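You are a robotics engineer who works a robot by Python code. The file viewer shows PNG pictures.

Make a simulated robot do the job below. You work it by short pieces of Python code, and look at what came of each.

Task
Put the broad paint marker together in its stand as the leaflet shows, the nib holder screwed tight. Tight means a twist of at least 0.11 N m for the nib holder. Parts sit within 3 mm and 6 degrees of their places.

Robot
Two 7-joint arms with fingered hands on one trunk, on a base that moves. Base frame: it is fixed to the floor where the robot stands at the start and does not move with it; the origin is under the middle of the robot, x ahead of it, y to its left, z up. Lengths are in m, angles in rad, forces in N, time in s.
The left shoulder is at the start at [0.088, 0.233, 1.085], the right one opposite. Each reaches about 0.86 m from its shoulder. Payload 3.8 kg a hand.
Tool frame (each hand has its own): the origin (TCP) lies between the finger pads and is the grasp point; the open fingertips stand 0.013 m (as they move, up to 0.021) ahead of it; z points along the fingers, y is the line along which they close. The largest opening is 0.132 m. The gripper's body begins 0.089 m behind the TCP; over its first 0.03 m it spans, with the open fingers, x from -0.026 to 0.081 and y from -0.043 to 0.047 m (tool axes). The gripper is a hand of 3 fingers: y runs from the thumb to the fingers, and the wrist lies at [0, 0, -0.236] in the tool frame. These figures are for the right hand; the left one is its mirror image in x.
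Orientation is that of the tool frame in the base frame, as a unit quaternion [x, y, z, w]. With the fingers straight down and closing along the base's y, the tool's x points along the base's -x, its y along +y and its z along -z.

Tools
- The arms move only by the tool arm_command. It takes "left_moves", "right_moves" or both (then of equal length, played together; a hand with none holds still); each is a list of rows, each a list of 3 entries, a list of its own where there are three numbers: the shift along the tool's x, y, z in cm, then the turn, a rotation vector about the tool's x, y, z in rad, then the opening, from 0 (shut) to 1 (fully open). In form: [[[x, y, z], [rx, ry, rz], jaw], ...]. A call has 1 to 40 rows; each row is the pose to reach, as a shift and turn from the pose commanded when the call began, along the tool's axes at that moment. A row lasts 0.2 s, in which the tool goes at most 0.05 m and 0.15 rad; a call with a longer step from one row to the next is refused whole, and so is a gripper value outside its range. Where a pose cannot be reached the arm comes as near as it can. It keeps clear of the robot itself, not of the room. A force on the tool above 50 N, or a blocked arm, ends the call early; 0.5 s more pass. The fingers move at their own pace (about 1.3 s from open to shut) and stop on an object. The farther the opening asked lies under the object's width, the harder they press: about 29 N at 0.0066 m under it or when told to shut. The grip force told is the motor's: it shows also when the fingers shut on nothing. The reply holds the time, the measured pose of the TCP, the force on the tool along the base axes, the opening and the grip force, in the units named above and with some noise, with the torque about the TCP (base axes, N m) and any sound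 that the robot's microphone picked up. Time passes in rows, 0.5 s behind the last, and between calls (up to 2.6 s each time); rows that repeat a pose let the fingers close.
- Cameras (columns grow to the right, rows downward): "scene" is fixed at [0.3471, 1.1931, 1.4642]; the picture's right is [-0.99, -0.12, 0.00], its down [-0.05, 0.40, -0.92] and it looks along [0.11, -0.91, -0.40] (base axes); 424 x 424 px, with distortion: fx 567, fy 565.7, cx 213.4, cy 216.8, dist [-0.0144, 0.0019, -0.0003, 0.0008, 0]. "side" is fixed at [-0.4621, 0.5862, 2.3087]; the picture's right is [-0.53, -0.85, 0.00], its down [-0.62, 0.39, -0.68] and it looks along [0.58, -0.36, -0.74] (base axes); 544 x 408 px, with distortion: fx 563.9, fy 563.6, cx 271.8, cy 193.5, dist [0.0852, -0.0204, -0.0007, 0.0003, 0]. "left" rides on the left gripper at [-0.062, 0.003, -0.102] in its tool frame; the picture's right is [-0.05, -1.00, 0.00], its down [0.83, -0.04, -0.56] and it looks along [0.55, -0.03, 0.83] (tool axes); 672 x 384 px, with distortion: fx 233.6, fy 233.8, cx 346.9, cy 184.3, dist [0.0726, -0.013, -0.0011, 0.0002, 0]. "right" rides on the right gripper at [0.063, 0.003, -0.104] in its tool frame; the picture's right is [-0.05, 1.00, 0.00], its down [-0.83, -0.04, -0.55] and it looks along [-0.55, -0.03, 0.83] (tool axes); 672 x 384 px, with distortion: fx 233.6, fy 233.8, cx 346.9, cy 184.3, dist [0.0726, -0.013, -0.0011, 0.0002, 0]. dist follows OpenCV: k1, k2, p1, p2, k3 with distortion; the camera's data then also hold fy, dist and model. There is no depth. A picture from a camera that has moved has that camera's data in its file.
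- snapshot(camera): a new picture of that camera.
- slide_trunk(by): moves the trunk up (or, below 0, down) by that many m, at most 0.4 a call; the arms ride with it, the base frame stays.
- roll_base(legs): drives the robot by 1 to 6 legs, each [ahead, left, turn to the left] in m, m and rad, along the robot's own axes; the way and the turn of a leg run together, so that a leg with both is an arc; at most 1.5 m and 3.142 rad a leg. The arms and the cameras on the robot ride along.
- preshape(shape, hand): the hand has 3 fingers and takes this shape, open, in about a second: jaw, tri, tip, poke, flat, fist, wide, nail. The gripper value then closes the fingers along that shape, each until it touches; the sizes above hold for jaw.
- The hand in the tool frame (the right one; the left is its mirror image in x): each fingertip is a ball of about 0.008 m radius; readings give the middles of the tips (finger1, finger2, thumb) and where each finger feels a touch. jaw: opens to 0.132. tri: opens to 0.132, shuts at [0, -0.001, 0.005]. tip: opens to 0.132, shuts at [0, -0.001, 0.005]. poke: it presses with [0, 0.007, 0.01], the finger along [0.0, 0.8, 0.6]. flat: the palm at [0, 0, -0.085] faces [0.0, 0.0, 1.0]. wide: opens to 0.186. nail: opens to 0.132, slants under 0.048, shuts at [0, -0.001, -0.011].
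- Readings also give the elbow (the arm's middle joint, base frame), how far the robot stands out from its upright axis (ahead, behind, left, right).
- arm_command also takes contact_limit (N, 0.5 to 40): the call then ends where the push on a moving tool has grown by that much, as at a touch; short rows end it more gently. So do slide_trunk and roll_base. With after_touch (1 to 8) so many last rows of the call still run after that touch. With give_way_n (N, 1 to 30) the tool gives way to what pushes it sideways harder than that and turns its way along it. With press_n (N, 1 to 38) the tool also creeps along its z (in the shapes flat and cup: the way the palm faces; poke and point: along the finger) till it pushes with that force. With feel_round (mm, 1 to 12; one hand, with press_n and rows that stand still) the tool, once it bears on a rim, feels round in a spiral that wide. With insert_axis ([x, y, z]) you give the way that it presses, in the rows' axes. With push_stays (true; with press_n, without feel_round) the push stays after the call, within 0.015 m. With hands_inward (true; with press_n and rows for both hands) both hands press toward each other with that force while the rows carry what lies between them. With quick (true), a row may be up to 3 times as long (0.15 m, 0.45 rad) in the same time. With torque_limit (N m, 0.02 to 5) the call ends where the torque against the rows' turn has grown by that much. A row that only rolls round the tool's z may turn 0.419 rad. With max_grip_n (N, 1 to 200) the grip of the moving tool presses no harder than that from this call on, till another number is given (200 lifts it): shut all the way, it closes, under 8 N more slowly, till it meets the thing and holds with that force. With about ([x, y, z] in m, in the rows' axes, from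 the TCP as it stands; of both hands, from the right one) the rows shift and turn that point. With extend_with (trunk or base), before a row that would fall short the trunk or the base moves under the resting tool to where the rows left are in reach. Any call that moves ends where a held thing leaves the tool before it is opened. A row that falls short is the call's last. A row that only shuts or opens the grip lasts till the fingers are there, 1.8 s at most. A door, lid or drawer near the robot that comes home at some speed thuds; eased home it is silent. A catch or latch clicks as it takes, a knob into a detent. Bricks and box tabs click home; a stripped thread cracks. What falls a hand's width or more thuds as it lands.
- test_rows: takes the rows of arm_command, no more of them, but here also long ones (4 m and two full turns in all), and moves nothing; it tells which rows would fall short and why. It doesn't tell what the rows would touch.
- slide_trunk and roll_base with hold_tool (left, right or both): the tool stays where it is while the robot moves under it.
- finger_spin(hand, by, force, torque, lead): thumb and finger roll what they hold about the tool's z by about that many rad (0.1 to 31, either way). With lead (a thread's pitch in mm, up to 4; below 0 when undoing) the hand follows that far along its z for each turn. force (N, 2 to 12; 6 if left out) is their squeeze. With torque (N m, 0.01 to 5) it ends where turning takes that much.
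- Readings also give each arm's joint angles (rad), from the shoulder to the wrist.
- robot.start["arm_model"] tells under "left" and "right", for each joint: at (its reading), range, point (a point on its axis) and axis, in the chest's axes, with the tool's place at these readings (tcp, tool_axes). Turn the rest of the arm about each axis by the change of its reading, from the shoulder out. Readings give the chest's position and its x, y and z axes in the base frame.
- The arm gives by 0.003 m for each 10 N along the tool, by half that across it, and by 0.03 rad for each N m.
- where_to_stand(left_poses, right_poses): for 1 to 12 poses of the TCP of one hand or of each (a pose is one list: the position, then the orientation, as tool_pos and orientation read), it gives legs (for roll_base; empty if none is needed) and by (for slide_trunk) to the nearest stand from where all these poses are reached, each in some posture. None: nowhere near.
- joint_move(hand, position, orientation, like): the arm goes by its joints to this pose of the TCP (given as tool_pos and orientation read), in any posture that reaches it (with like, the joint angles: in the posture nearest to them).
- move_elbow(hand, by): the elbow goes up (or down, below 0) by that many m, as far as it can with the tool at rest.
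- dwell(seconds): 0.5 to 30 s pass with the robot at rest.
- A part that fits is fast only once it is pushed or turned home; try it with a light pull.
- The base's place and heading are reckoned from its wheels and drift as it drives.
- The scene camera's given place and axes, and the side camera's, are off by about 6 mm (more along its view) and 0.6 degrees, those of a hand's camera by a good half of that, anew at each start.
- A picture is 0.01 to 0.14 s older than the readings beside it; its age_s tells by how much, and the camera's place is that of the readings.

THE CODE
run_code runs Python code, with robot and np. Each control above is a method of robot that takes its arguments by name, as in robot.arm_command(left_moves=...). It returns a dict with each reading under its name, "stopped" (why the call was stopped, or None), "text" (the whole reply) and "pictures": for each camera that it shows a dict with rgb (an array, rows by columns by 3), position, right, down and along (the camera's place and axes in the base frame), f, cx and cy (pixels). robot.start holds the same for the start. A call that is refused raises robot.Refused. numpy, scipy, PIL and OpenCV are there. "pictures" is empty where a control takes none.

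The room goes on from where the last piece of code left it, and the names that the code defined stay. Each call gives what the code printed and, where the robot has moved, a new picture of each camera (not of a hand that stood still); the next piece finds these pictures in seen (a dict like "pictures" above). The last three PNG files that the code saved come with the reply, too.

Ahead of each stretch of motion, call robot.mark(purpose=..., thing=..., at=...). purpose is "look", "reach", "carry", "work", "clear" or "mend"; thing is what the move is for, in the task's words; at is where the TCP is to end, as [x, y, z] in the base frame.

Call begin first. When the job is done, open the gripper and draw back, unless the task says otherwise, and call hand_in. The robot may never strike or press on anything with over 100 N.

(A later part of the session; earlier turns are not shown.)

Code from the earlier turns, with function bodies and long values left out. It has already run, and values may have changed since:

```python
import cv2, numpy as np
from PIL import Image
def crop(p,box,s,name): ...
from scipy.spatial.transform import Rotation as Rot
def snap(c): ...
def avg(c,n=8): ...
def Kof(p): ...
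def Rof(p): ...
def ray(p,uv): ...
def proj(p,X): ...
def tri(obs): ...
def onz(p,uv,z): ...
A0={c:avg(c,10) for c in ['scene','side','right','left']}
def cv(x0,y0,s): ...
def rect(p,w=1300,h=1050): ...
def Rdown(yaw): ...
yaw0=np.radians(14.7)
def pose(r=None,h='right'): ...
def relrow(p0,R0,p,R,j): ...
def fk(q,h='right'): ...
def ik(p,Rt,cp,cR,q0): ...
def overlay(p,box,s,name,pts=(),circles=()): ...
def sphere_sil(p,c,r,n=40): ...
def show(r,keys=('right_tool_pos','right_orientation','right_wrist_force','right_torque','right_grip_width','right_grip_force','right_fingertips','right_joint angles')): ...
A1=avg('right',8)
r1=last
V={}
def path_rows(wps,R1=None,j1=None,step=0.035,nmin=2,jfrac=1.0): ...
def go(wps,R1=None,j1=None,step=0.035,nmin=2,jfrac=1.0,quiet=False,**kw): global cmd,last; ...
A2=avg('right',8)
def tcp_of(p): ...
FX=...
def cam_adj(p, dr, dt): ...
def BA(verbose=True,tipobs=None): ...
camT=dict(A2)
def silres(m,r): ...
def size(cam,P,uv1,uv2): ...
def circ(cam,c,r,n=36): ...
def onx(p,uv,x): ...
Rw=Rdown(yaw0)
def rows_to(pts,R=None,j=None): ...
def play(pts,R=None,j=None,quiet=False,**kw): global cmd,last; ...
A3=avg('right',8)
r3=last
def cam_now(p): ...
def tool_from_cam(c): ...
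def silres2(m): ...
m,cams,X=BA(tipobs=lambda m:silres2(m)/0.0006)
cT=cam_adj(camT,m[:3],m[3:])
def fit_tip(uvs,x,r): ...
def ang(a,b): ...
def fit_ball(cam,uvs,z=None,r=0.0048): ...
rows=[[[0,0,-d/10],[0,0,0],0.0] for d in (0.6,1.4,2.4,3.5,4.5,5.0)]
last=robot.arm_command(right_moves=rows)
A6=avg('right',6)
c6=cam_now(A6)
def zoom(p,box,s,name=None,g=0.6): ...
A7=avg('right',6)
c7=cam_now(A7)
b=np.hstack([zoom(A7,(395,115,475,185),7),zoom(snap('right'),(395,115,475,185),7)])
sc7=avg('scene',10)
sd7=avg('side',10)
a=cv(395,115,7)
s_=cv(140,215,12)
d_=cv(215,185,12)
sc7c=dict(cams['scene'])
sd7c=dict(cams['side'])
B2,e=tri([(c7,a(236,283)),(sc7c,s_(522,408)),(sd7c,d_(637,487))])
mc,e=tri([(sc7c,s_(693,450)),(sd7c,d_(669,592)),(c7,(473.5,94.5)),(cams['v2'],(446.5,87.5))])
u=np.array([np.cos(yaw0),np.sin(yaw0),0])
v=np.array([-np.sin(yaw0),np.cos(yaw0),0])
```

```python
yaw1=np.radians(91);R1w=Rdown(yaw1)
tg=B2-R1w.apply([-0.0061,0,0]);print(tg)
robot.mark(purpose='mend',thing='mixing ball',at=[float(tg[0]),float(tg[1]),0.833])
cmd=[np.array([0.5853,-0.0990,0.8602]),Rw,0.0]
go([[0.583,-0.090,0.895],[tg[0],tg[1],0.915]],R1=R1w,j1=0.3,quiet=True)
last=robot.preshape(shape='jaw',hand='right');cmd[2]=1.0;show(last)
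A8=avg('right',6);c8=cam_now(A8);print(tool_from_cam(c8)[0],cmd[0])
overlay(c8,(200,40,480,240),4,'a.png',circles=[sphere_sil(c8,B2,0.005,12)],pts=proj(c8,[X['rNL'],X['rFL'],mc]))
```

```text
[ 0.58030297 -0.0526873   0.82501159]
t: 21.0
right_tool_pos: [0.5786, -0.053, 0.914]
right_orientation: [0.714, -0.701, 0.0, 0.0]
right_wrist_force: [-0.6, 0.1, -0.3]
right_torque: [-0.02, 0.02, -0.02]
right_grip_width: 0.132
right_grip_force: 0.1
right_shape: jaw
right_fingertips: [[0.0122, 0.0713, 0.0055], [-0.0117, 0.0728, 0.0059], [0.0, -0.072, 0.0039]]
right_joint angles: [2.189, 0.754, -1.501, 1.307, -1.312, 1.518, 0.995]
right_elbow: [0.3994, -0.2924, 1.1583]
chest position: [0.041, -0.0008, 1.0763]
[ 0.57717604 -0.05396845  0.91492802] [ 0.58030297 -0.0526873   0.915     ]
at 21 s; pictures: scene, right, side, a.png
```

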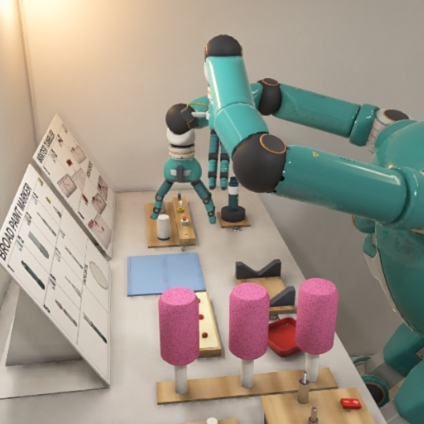

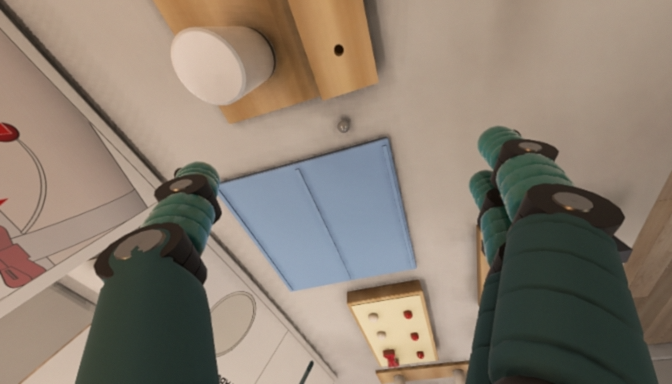

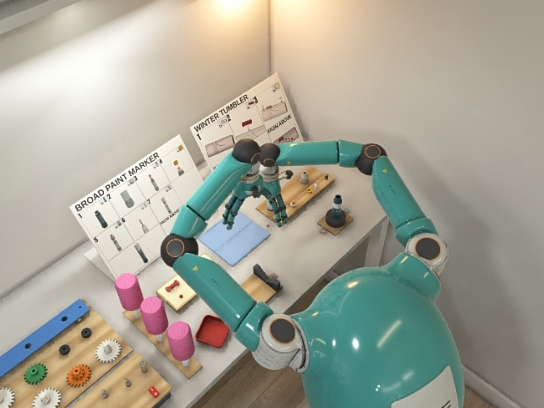

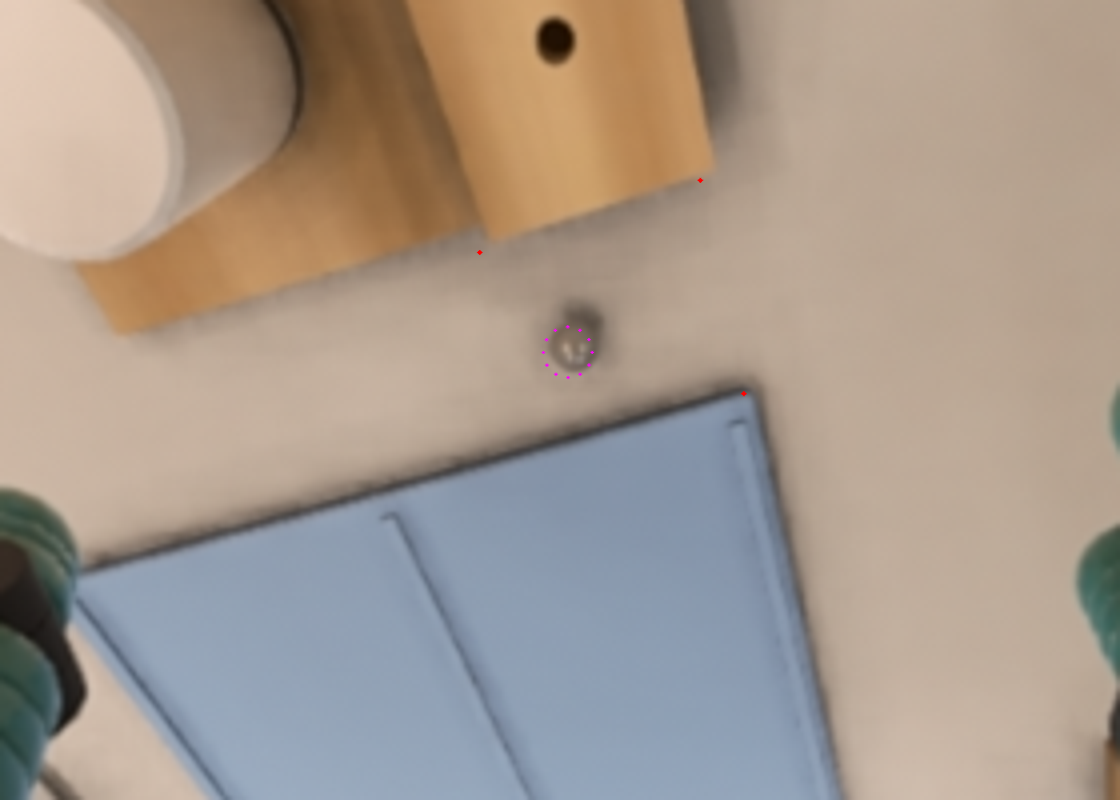

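```python
for nm,p,r_ in (('0',A0['right'],robot.start),('1',A1,r1),('3',A3,r3),('8',A8,last)):
    p_,R_=pose(r_);print(nm,R_.inv().apply(p['position']-p_).round(4))
a=cv(200,40,4)
pt,Rt=tool_from_cam(c8)
bt=Rt.inv().apply(onz(c8,a(574,348),0.825)-pt);print('ball in tool',bt)
dx,dy=bt[0]+0.0061,bt[1]
dz=bt[2]-0.016
fr=[0.01,0.03,0.07,0.14,0.25,0.40,0.57,0.73,0.86,0.95,1.0]
rows=[[[dx*100*min(1,(i+1)/5),dy*100*min(1,(i+1)/5),dz*100*f],[0,0,0],0.115] for i,f in enumerate(fr)]
def rel(rows,quiet=False,**kw):
    global last,cmd
    last=robot.arm_command(right_moves=rows,**kw)
    R0=cmd[1]
    cmd=[cmd[0]+R0.apply(np.array(rows[-1][0])/100),R0*Rot.from_rotvec(rows[-1][1]),rows[-1][2]]
    if last['stopped'] or 'press_n' in kw:
        print('STOPPED',last['stopped']);cmd[0]=np.array(last['right_tool_pos'])
    if not quiet: show(last)
    return last
rel(rows,max_grip_n=2)
A9=avg('right',6);c9=cam_now(A9);print(tool_from_cam(c9)[0],cmd[0])
zoom(A9,(270,105,430,235),7,'a.png')
crop(avg('scene',10),(150,195,220,260),14,'b.png')
```

```text
0 [ 0.063   0.0015 -0.1042]
1 [ 0.0627  0.002  -0.1034]
3 [ 0.0632  0.0033 -0.1043]
8 [ 0.0641  0.0038 -0.1048]
ball in tool [-0.0062957  -0.00165886  0.08994394]
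t: 26.4
right_tool_pos: [0.5818, -0.0544, 0.8405]
right_orientation: [0.713, -0.701, 0.0, 0.0]
right_wrist_force: [0.2, 0.0, -0.5]
right_torque: [0.02, 0.0, 0.02]
right_grip_width: 0.0188
right_grip_force: 1.6
right_shape: jaw
right_fingertips: [[0.0122, 0.0149, 0.0053], [-0.0117, 0.0147, 0.0053], [0.0006, -0.019, 0.0036]]
right_joint angles: [2.093, 0.723, -1.566, 1.318, -1.372, 1.389, 1.004]
right_elbow: [0.402, -0.289, 1.1242]
right joints allow a turn about the tool's z of: [2.094, -4.014]
chest position: [0.041, -0.0008, 1.0763]
[ 0.58111742 -0.05428027  0.84077831] [ 0.58195816 -0.05246268  0.84105606]
at 26 s; pictures: scene, right, side, a.png, b.png
```

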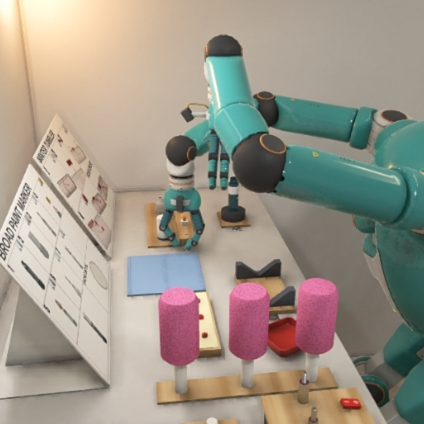

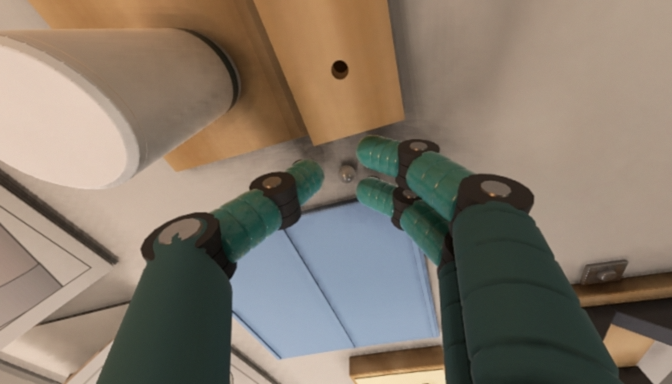

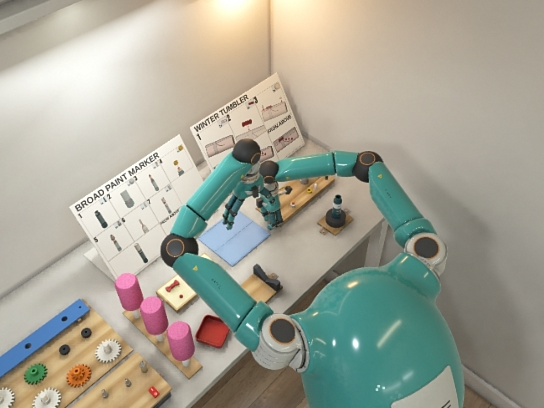

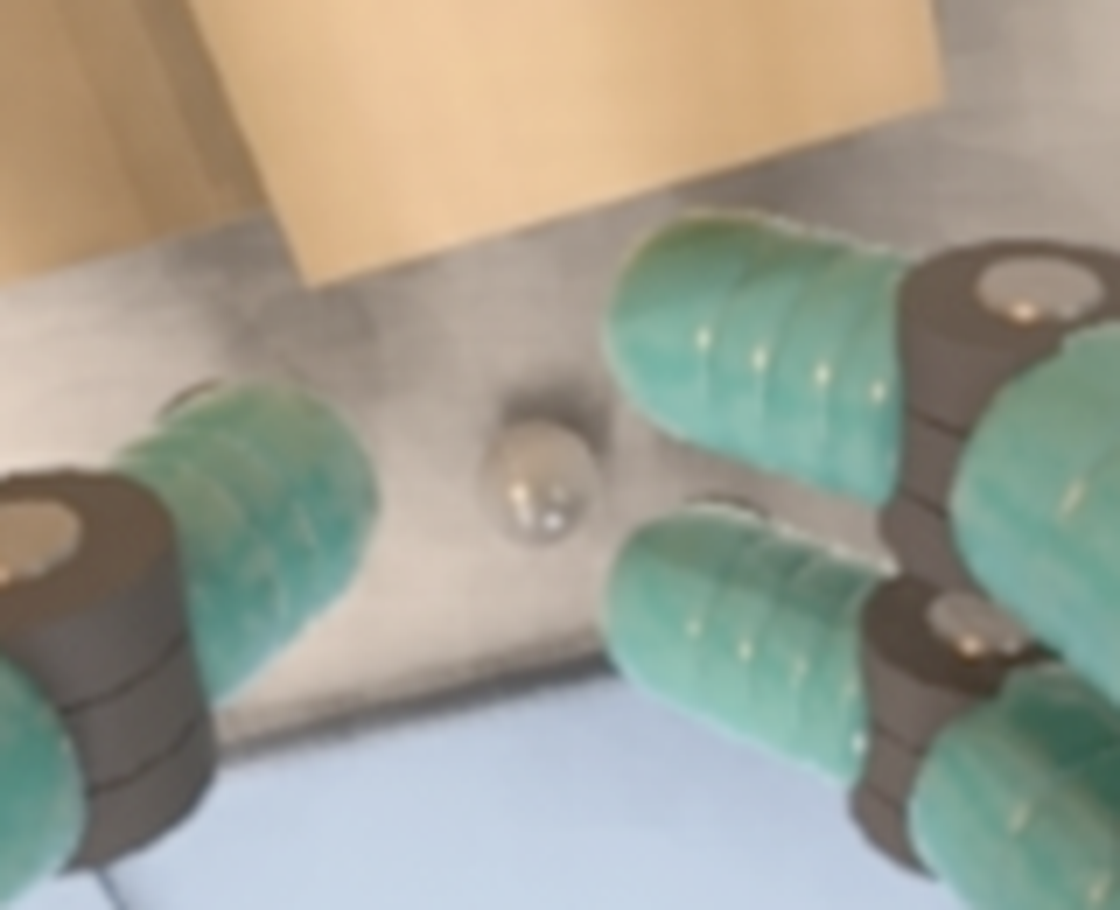

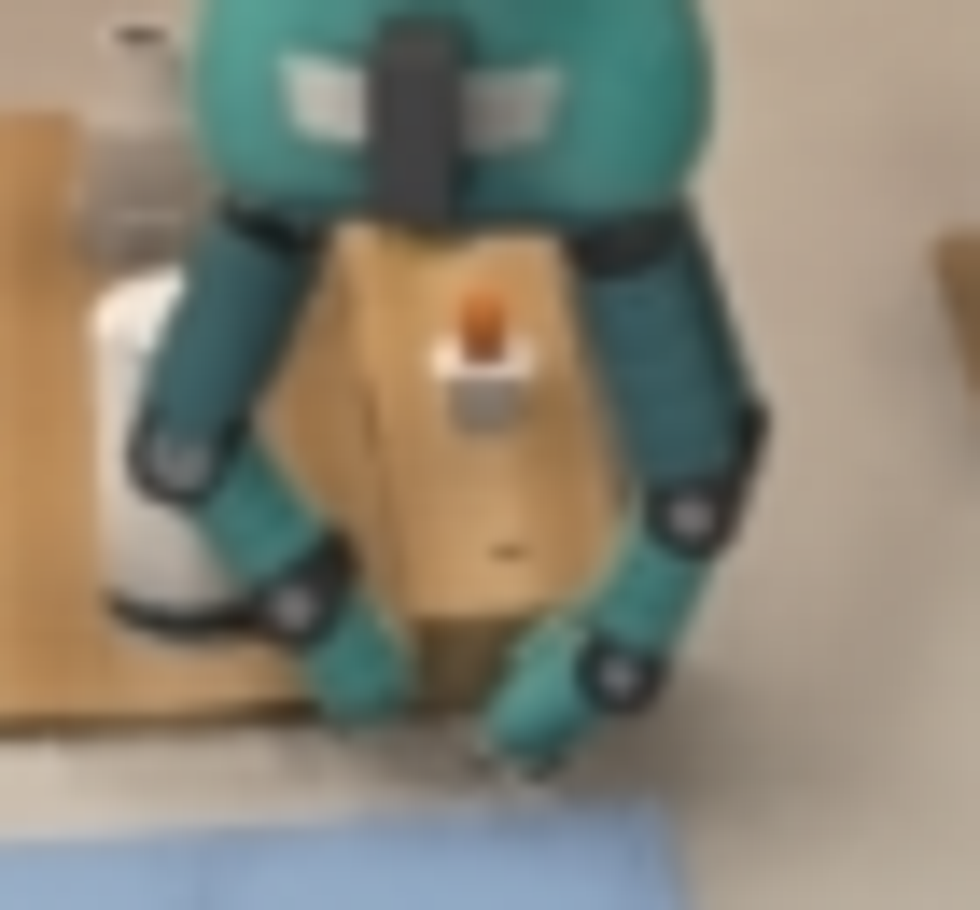

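```python
a=cv(270,105,7)
for zt in (0.015,0.016,0.017):
    print(zt,fit_ball(cT,[a(480,478),a(495,440),a(540,420),a(585,440),a(600,485),a(585,528),a(540,547),a(495,525)],zt,0.005).round(4))
print('thumb',fit_tip([a(260,380),a(310,392),a(355,430),a(379,495),a(365,555),a(215,387)],0,0.0086))
print('f1',fit_tip([a(720,210),a(670,220),a(625,260),a(605,320),a(622,380),a(665,425)],0.012,0.0079))
print('f2',fit_tip([a(710,506),a(660,515),a(620,550),a(604,600),a(618,650),a(660,693)],-0.012,0.0079))
b=cv(200,40,4)
V['v8']=(A8,None,{'ball2':b(574,348),'rNL':b(715,172),'rFL':b(494,244),'bFL':b(118,337),'hole':b(555,41)})
V['v9']=(A9,None,{'ball2':a(540,484),'rNL':a(945,100),'rFL':a(309,290)})
V['v7']=(A7,None,{'ball2':cv(395,115,7)(236,283),'rNL':cv(380,80,5)(58,160)})
crop(A9,(315,45,365,95),16,'a.png');crop(A8,(315,25,365,75),16,'b.png');crop(A7,(365,90,415,140),16,'c.png')
```

```text
0.015 [-0.0062  0.0011  0.0049]
0.016 [-0.0068  0.001   0.0049]
0.017 [-0.0074  0.001   0.005 ]
thumb [-0.0188  0.004   0.0085]
f1 [0.0139 0.0043 0.0075]
f2 [0.0132 0.0058 0.0075]
at 26 s; pictures: a.png, b.png, c.png
```

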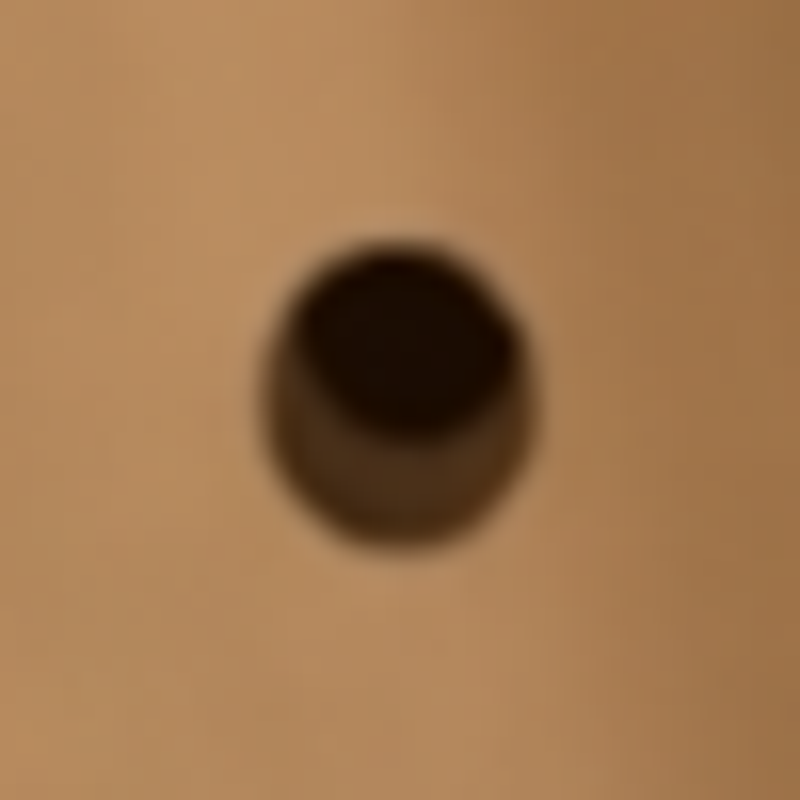

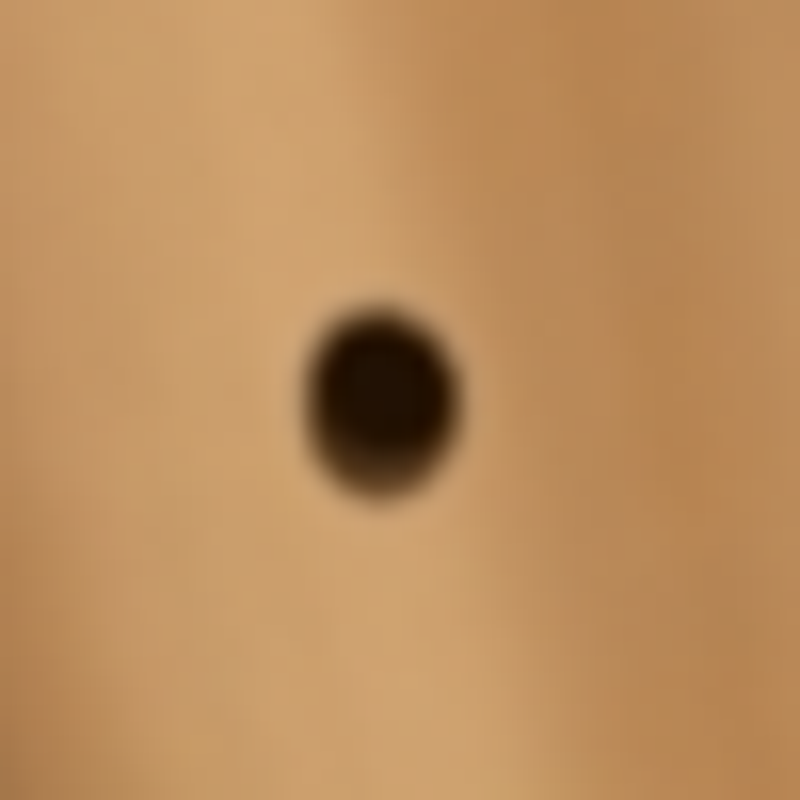

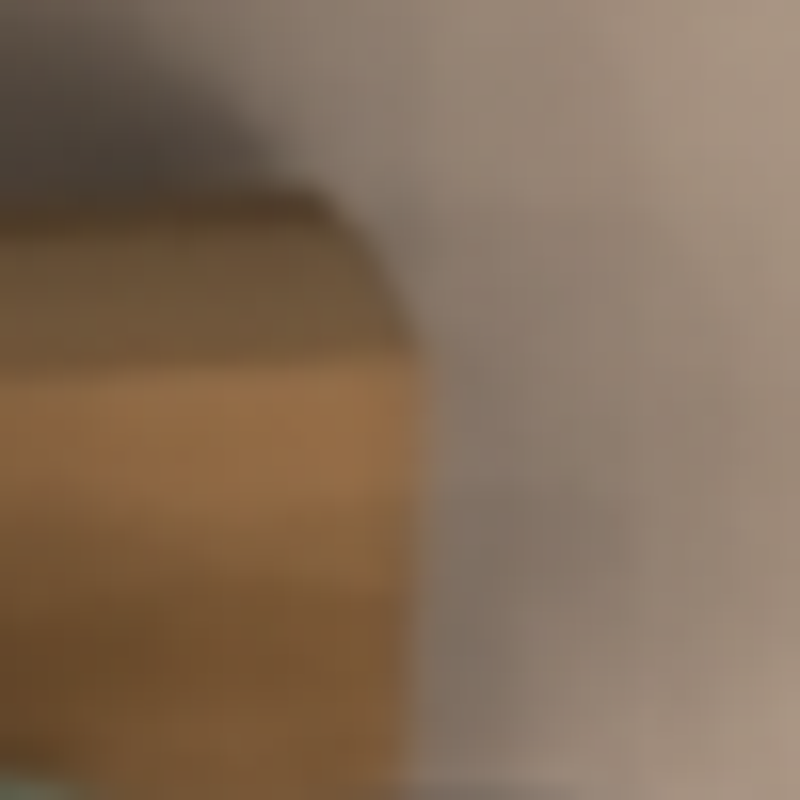

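```python
ds=(2,3.5,4.5,5.3,6.1,6.9,7.7,8.5,9.3,10)
rows=[[[-0.07,0.18,d/10],[0,0,0],0.115] for d in ds]+[[[-0.07,0.18,ds[-1]/10-0.02],[0,0,0],0.115]]
last=robot.arm_command(right_moves=rows,contact_limit=2.0,after_touch=1);show(last);print(last['stopped'])
A10=avg('right',6);c10=cam_now(A10);print(tool_from_cam(c10)[0])
zoom(A10,(270,105,430,235),7,'a.png')
```

```text
t: 29.2
right_tool_pos: [0.5805, -0.0522, 0.8329]
right_orientation: [0.714, -0.701, 0.0, 0.0]
right_wrist_force: [-0.1, 0.0, 1.0]
right_torque: [-0.02, 0.0, -0.05]
right_grip_width: 0.0188
right_grip_force: 1.7
right_shape: jaw
right_fingertips: [[0.0122, 0.0149, 0.0053], [-0.0122, 0.0123, 0.0049], [0.0006, -0.019, 0.0036]]
right_touch: [[0.0125, 0.0131, 0.014], -, -]
right_joint angles: [2.084, 0.719, -1.569, 1.326, -1.381, 1.379, 1.012]
right_elbow: [0.4027, -0.2892, 1.1217]
right joints allow a turn about the tool's z of: [2.443, -4.014]
a touch in row 10; it went on from row 11
chest position: [0.0409, -0.0008, 1.0763]
None
[ 0.58075723 -0.05326546  0.83396679]
at 29 s; pictures: scene, right, side, a.png
```

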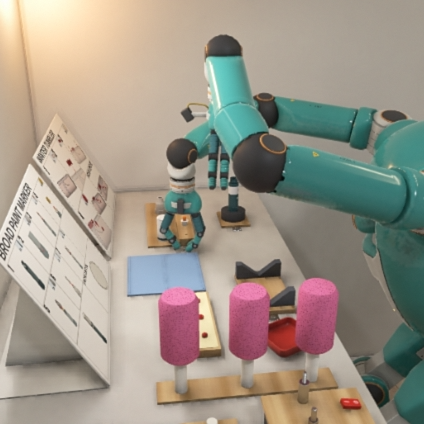

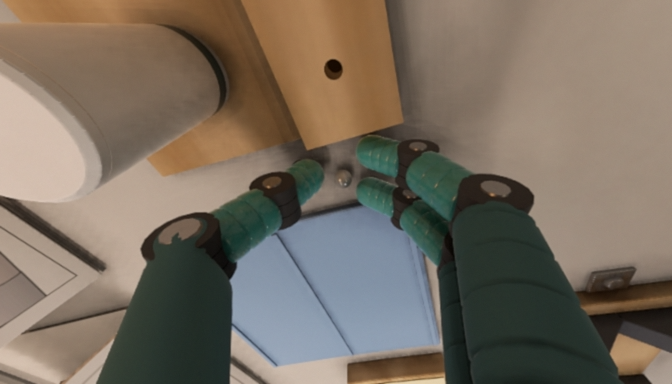

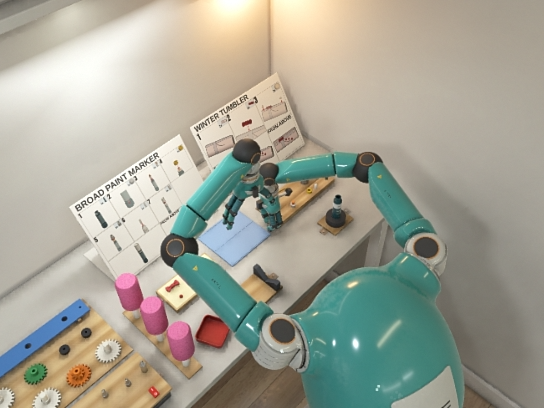

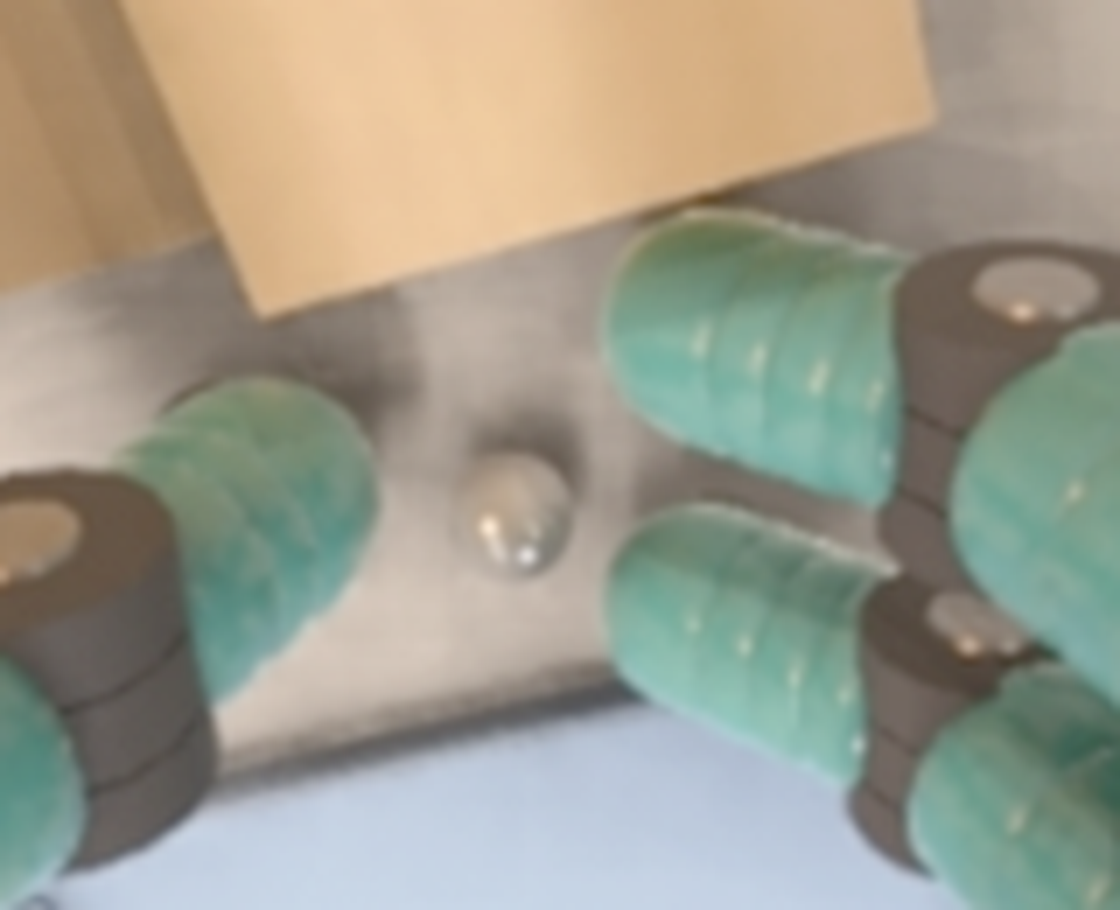

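```python
a=cv(270,105,7)
for zt in (0.008,0.0085,0.009):
    print(zt,fit_ball(cT,[a(453,512),a(468,472),a(515,451),a(558,470),a(574,515),a(560,558),a(515,578),a(470,558)],zt,0.005).round(4))
h=cv(315,45,16);h2=cv(315,25,16)
V['v9'][2]['hole']=h(401,397);V['v8'][2]['hole']=h2(383,402)
V['v7'][2]['rNL']=cv(365,90,16)(428,350)
V['v10']=(A10,None,{'ball2':a(514,515),'rNL':a(936,120),'rFL':a(263,322)})
FX['side'][1]['ball2']=d_(637,487);FX['scene'][1]['ball2']=s_(522,408)
m_,cams_,X_=BA(tipobs=lambda m:silres2(m)/0.0006)
cT_=cam_adj(camT,m_[:3],m_[3:]);print(cT_['position'])
c=cams_['v10'];Rt=Rot.from_matrix(Rof(c).T@Rof(cT_));pt=c['position']-Rt.apply(cT_['position']);print(pt,Rt.inv().apply(X_['ball2']-pt))
```

```text
0.008 [-0.0046 -0.0009  0.0047]
0.0085 [-0.005  -0.0009  0.0047]
0.009 [-0.0053 -0.0009  0.0047]
mount [-0.12 -0.28  0.06] [ 2.  -2.2  8.3] cost 47.3 321
bFL [ 0.6715 -0.0512  0.8249]; bFR [ 0.745  -0.3315  0.8249]; ball [ 0.5812 -0.1009  0.8454]; ball2 [ 0.5804 -0.0475  0.8254]; cap [ 0.6393 -0.0976  0.8876]; collar [ 0.6227 -0.2439  0.851 ]; flange [ 0.596  -0.1588  0.8535]; holder [ 0.6851 -0.267   0.8715]; hole [ 0.581  -0.1017  0.845 ]; mouth [ 0.477  -0.2527  0.9458]; nibG [ 0.6439 -0.3334  0.8571]; nibW [ 0.6267 -0.2743  0.8597]; pFL [ 0.5022 -0.1946  0.826 ]; pFR [ 0.5271 -0.2915  0.8261]; pNL [ 0.4261 -0.2147  0.826 ]; pNR [ 0.4516 -0.3101  0.826 ]; rFL [ 0.594  -0.0716  0.8411]; rFR [ 0.6674 -0.3513  0.8411]; rNL [ 0.5555 -0.0821  0.8411]; rNR [ 0.6293 -0.3608  0.841 ]; sL [ 0.461  -0.1925  0.824 ]; sR [ 0.4921 -0.313   0.824 ]; valve [ 0.5963 -0.159   0.8655]; 
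[ 0.06016573  0.00387633 -0.09587747]
[ 0.579423   -0.05284586  0.83401307] [-0.00531901 -0.00102607  0.00866335]
at 29 s; pictures: none, as the robot has not moved
```

```python
m,cams,X=m_,cams_,X_;cT=cT_
cmd=[np.array([0.5805,-0.0528,0.8332]),R1w,0.115]
rows=[[[0.10,0.04,-0.03],[0,0,0],0.115]]*2+[[[0.10,0.04,-0.03],[0,0,0],0.0]]*2
rel(rows,max_grip_n=3)
A11=avg('right',6);c11=cam_now(A11);print(tool_from_cam(c11)[0])
zoom(A11,(305,130,385,210),13,'a.png')
```

```text
t: 30.8
right_tool_pos: [0.581, -0.0529, 0.8352]
right_orientation: [0.714, -0.701, -0.001, -0.001]
right_wrist_force: [-0.3, 1.5, 1.5]
right_mean force: [-0.47, -0.04, 1.69]
right_torque: [0.01, 0.03, 0.02]
right_grip_width: 0.001
right_grip_force: 2.6
right_shape: jaw
right_fingertips: [[0.0116, 0.0045, 0.0049], [-0.0114, 0.0069, 0.006], [-0.0004, -0.0104, 0.0049]]
right_touch: [-, [-0.0095, 0.0037, 0.0115], [-0.0037, -0.0051, 0.0067]]
right_joint angles: [2.084, 0.723, -1.567, 1.328, -1.379, 1.381, 1.011]
right_elbow: [0.4013, -0.2907, 1.1191]
right joints allow a turn about the tool's z of: [2.443, -4.014]
chest position: [0.0409, -0.0008, 1.0763]
[ 0.5794702  -0.05388913  0.83483526]
at 31 s; pictures: scene, right, side, a.png
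```

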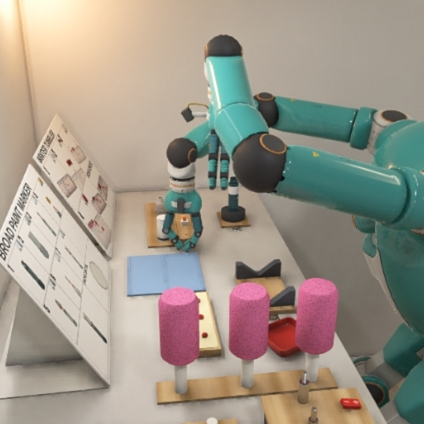

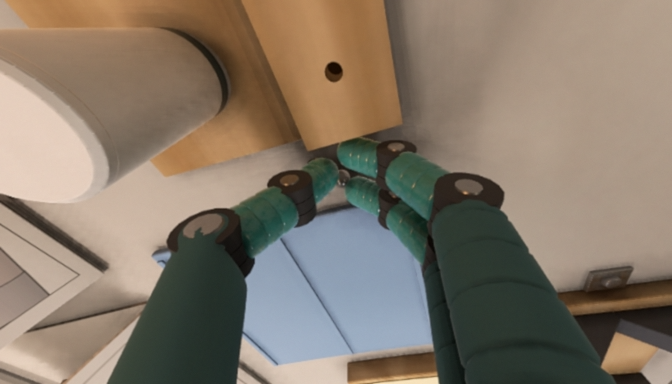

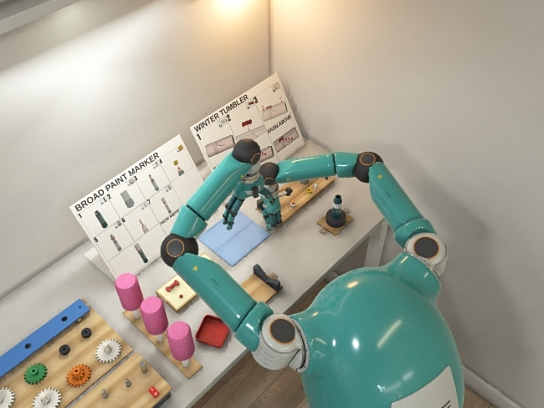

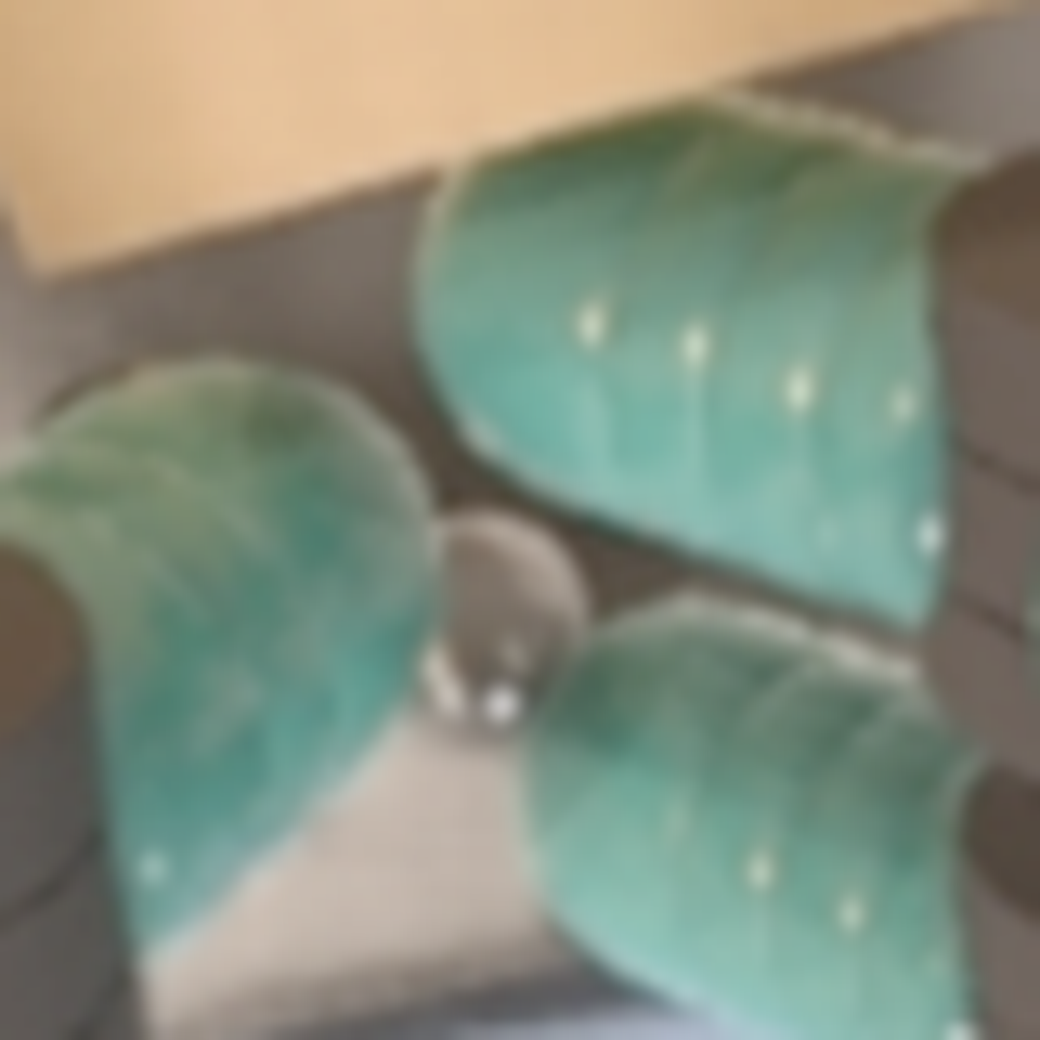

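```python
a=cv(305,130,13)
for zt in (0.009,0.0095,0.010):
    print(zt,fit_ball(cT,[a(445,513),a(490,507),a(550,535),a(588,600),a(490,745),a(440,730)],zt,0.0048).round(4))
print('thumb',fit_tip([a(220,355),a(320,380),a(400,445),a(442,560),a(425,670),a(120,378)],0,0.0086))
print('f2',fit_tip([a(700,595),a(610,625),a(550,690),a(521,780),a(540,890),a(620,970)],-0.012,0.0076))
```

```text
0.009 [-0.005  -0.0019  0.0047]
0.0095 [-0.0054 -0.002   0.0047]
0.01 [-0.0057 -0.002   0.0048]
thumb [-0.0114  0.005   0.0086]
f2 [0.0076 0.0061 0.0082]
at 31 s; pictures: none, as the robot has not moved
```

```python
robot.mark(purpose='carry',thing='mixing ball',at=[0.477,-0.259,0.965])
rows=[[[0,0,-d/10],[0,0,0],0.0] for d in (1,2.5,4,5)]
rel(rows)
A12=avg('right',6);c12=cam_now(A12);print(tool_from_cam(c12)[0])
zoom(A12,(305,130,385,210),13,'a.png')
```

```text
t: 31.9
right_tool_pos: [0.5804, -0.054, 0.8393]
right_orientation: [0.714, -0.701, 0.0, 0.0]
right_wrist_force: [-0.8, 1.0, 1.5]
right_torque: [0.03, -0.01, 0.02]
right_grip_width: 0.0
right_grip_force: 3.6
right_shape: jaw
right_fingertips: [[0.0115, 0.0034, 0.0047], [-0.0117, 0.0031, 0.0053], [0.0001, -0.008, 0.0029]]
right_touch: [-, [-0.0076, -0.0024, 0.0074], -]
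right_joint angles: [2.091, 0.728, -1.566, 1.333, -1.375, 1.388, 1.014]
right_elbow: [0.4021, -0.2904, 1.1232]
right joints allow a turn about the tool's z of: [2.443, -4.014]
chest position: [0.0409, -0.0008, 1.0763]
[ 0.57825914 -0.05456921  0.83998539]
at 32 s; pictures: scene, right, side, a.png
```

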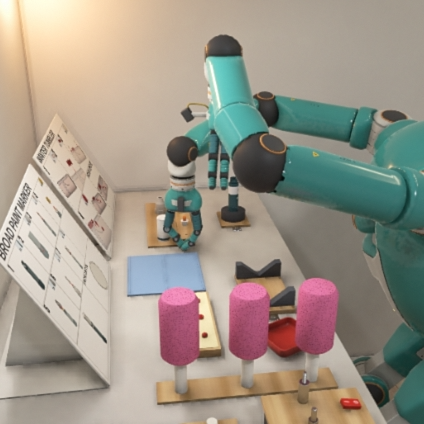

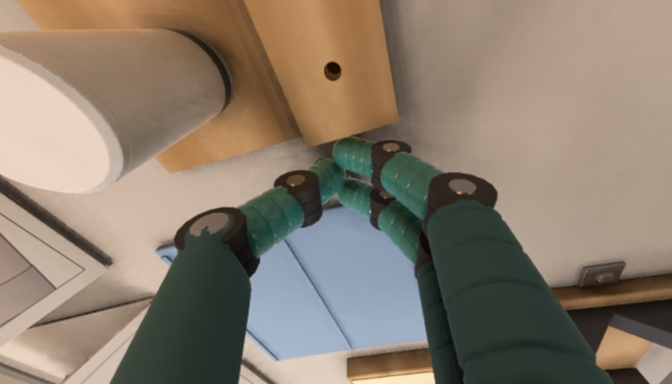

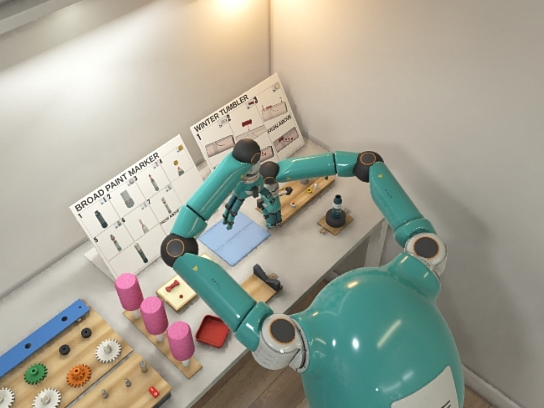

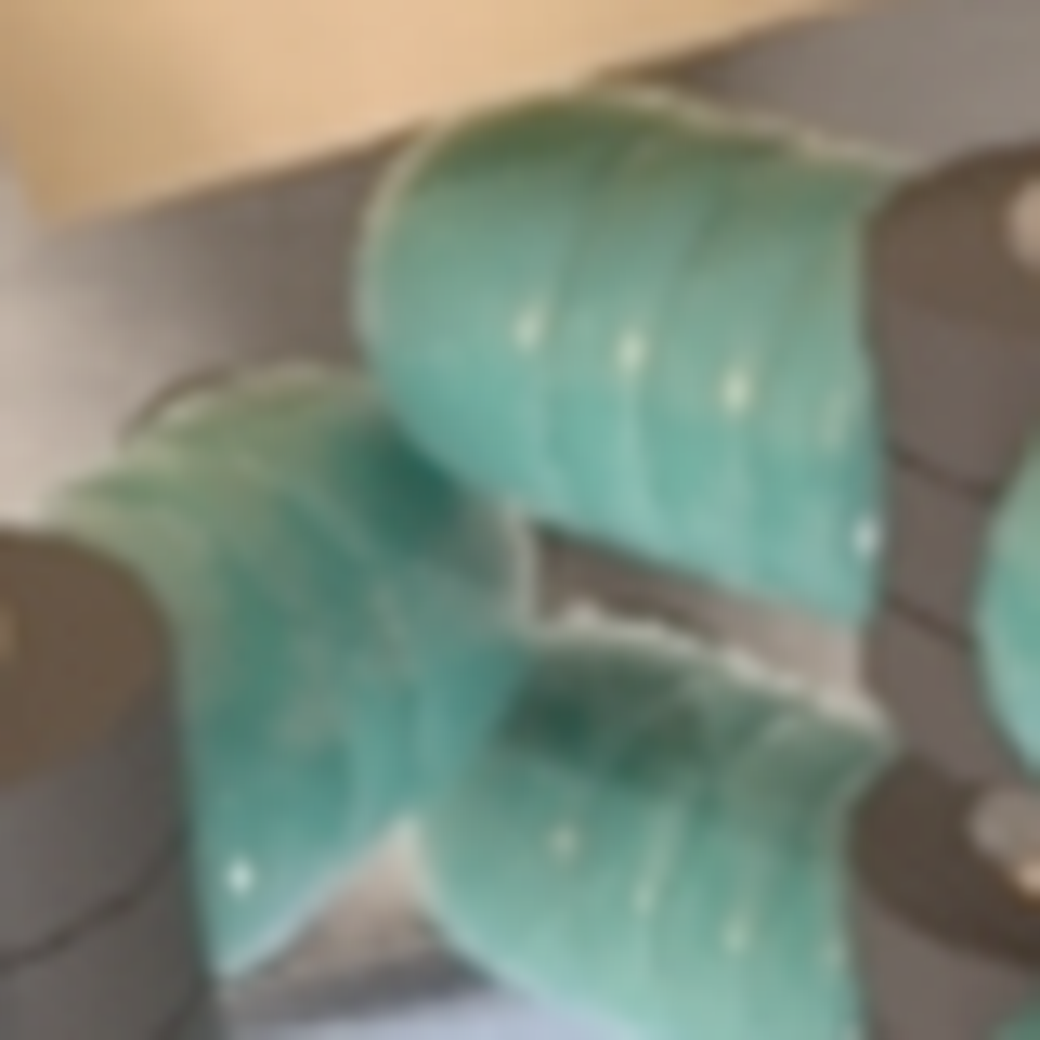

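```python
sc12=avg('scene',12);sd12=avg('side',12)
zoom(sc12,(165,225,205,262),24,'a.png',g=0.8);zoom(sd12,(250,205,290,240),24,'b.png',g=0.8)
im=np.vstack([zoom(A2,(270,160,320,205),10,g=0.45),zoom(A2,(365,135,415,180),10,g=0.45)])
im2=np.vstack([zoom(A2,(365,180,415,225),10,g=0.45),zoom(A9,(350,168,400,213),10,g=0.45)])
Image.fromarray(np.hstack([im,im2])).save('c.png')
```

```text
at 32 s; pictures: a.png, b.png, c.png
```

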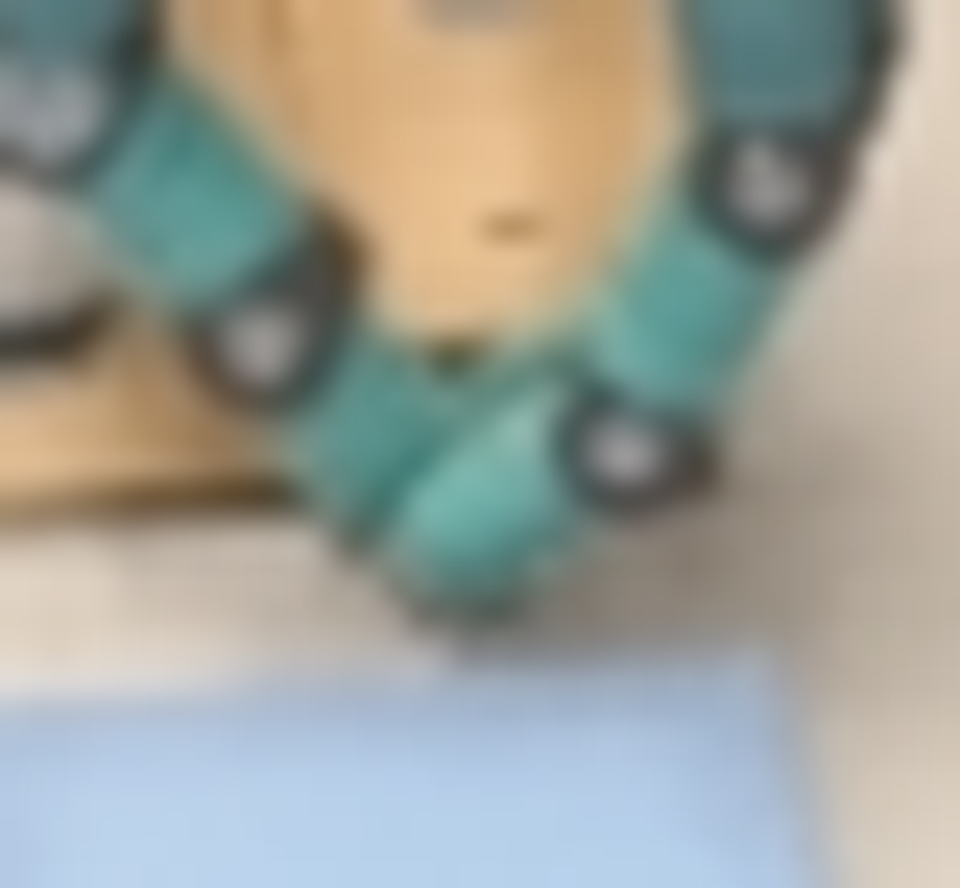

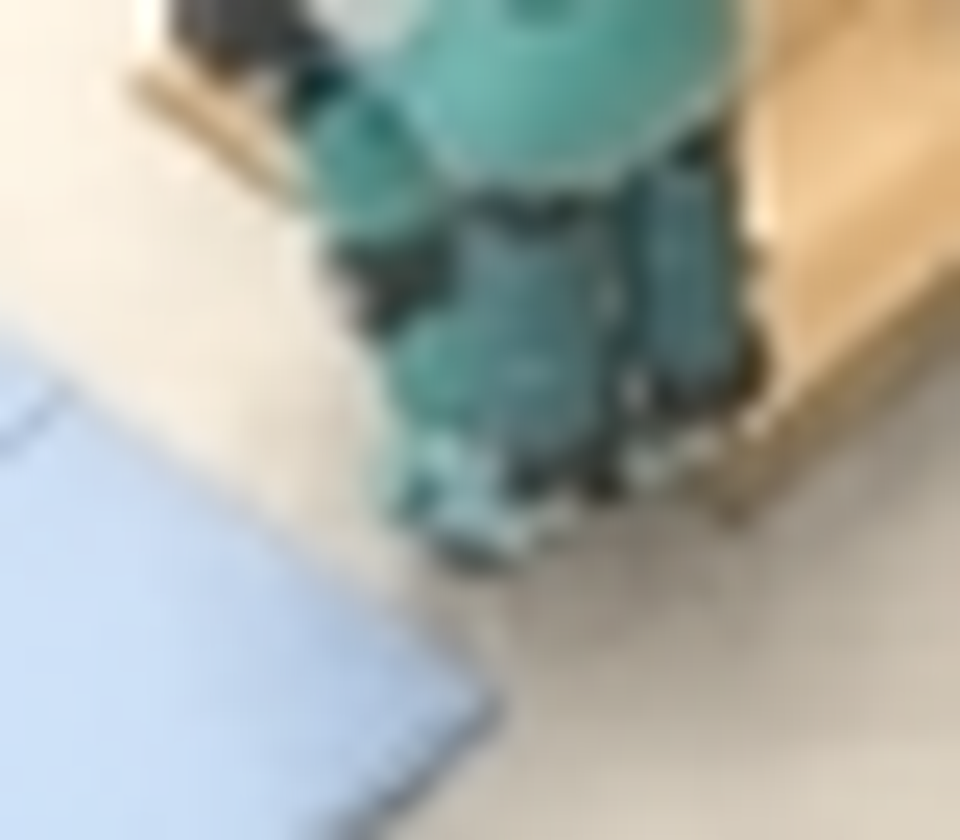

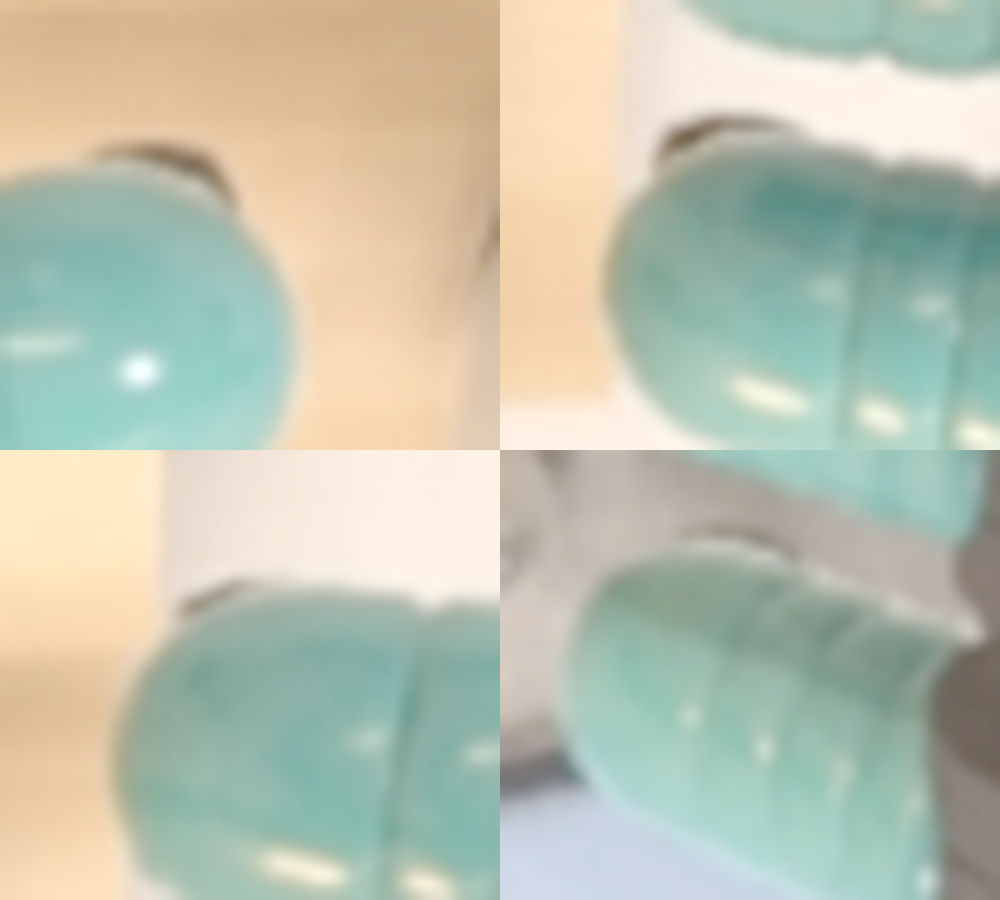

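```python
robot.mark(purpose='mend',thing='mixing ball',at=[0.580,-0.053,0.825])
rows=[[[0,0,-d/10],[0,0,0],0.25] for d in (0.5,2,5,9,12,14)]
rel(rows,max_grip_n=5)
A13=avg('right',6);c13=cam_now(A13);print(tool_from_cam(c13)[0])
zoom(A13,(250,90,450,240),5.5,'a.png')
```

```text
t: 34.0
right_tool_pos: [0.5795, -0.0528, 0.8543]
right_orientation: [0.714, -0.701, -0.001, -0.001]
right_wrist_force: [0.4, -0.5, -0.1]
right_torque: [-0.01, 0.0, -0.03]
right_grip_width: 0.0326
right_grip_force: 0.0
right_shape: jaw
right_fingertips: [[0.0129, 0.0238, 0.0051], [-0.0117, 0.0248, 0.0057], [-0.0004, -0.0257, 0.0043]]
right_joint angles: [2.11, 0.735, -1.553, 1.333, -1.363, 1.41, 1.012]
right_elbow: [0.4036, -0.2906, 1.1316]
right joints allow a turn about the tool's z of: [2.443, -4.014]
chest position: [0.0409, -0.0007, 1.0763]
[ 0.57803756 -0.05308457  0.85361579]
at 34 s; pictures: scene, right, side, a.png
```

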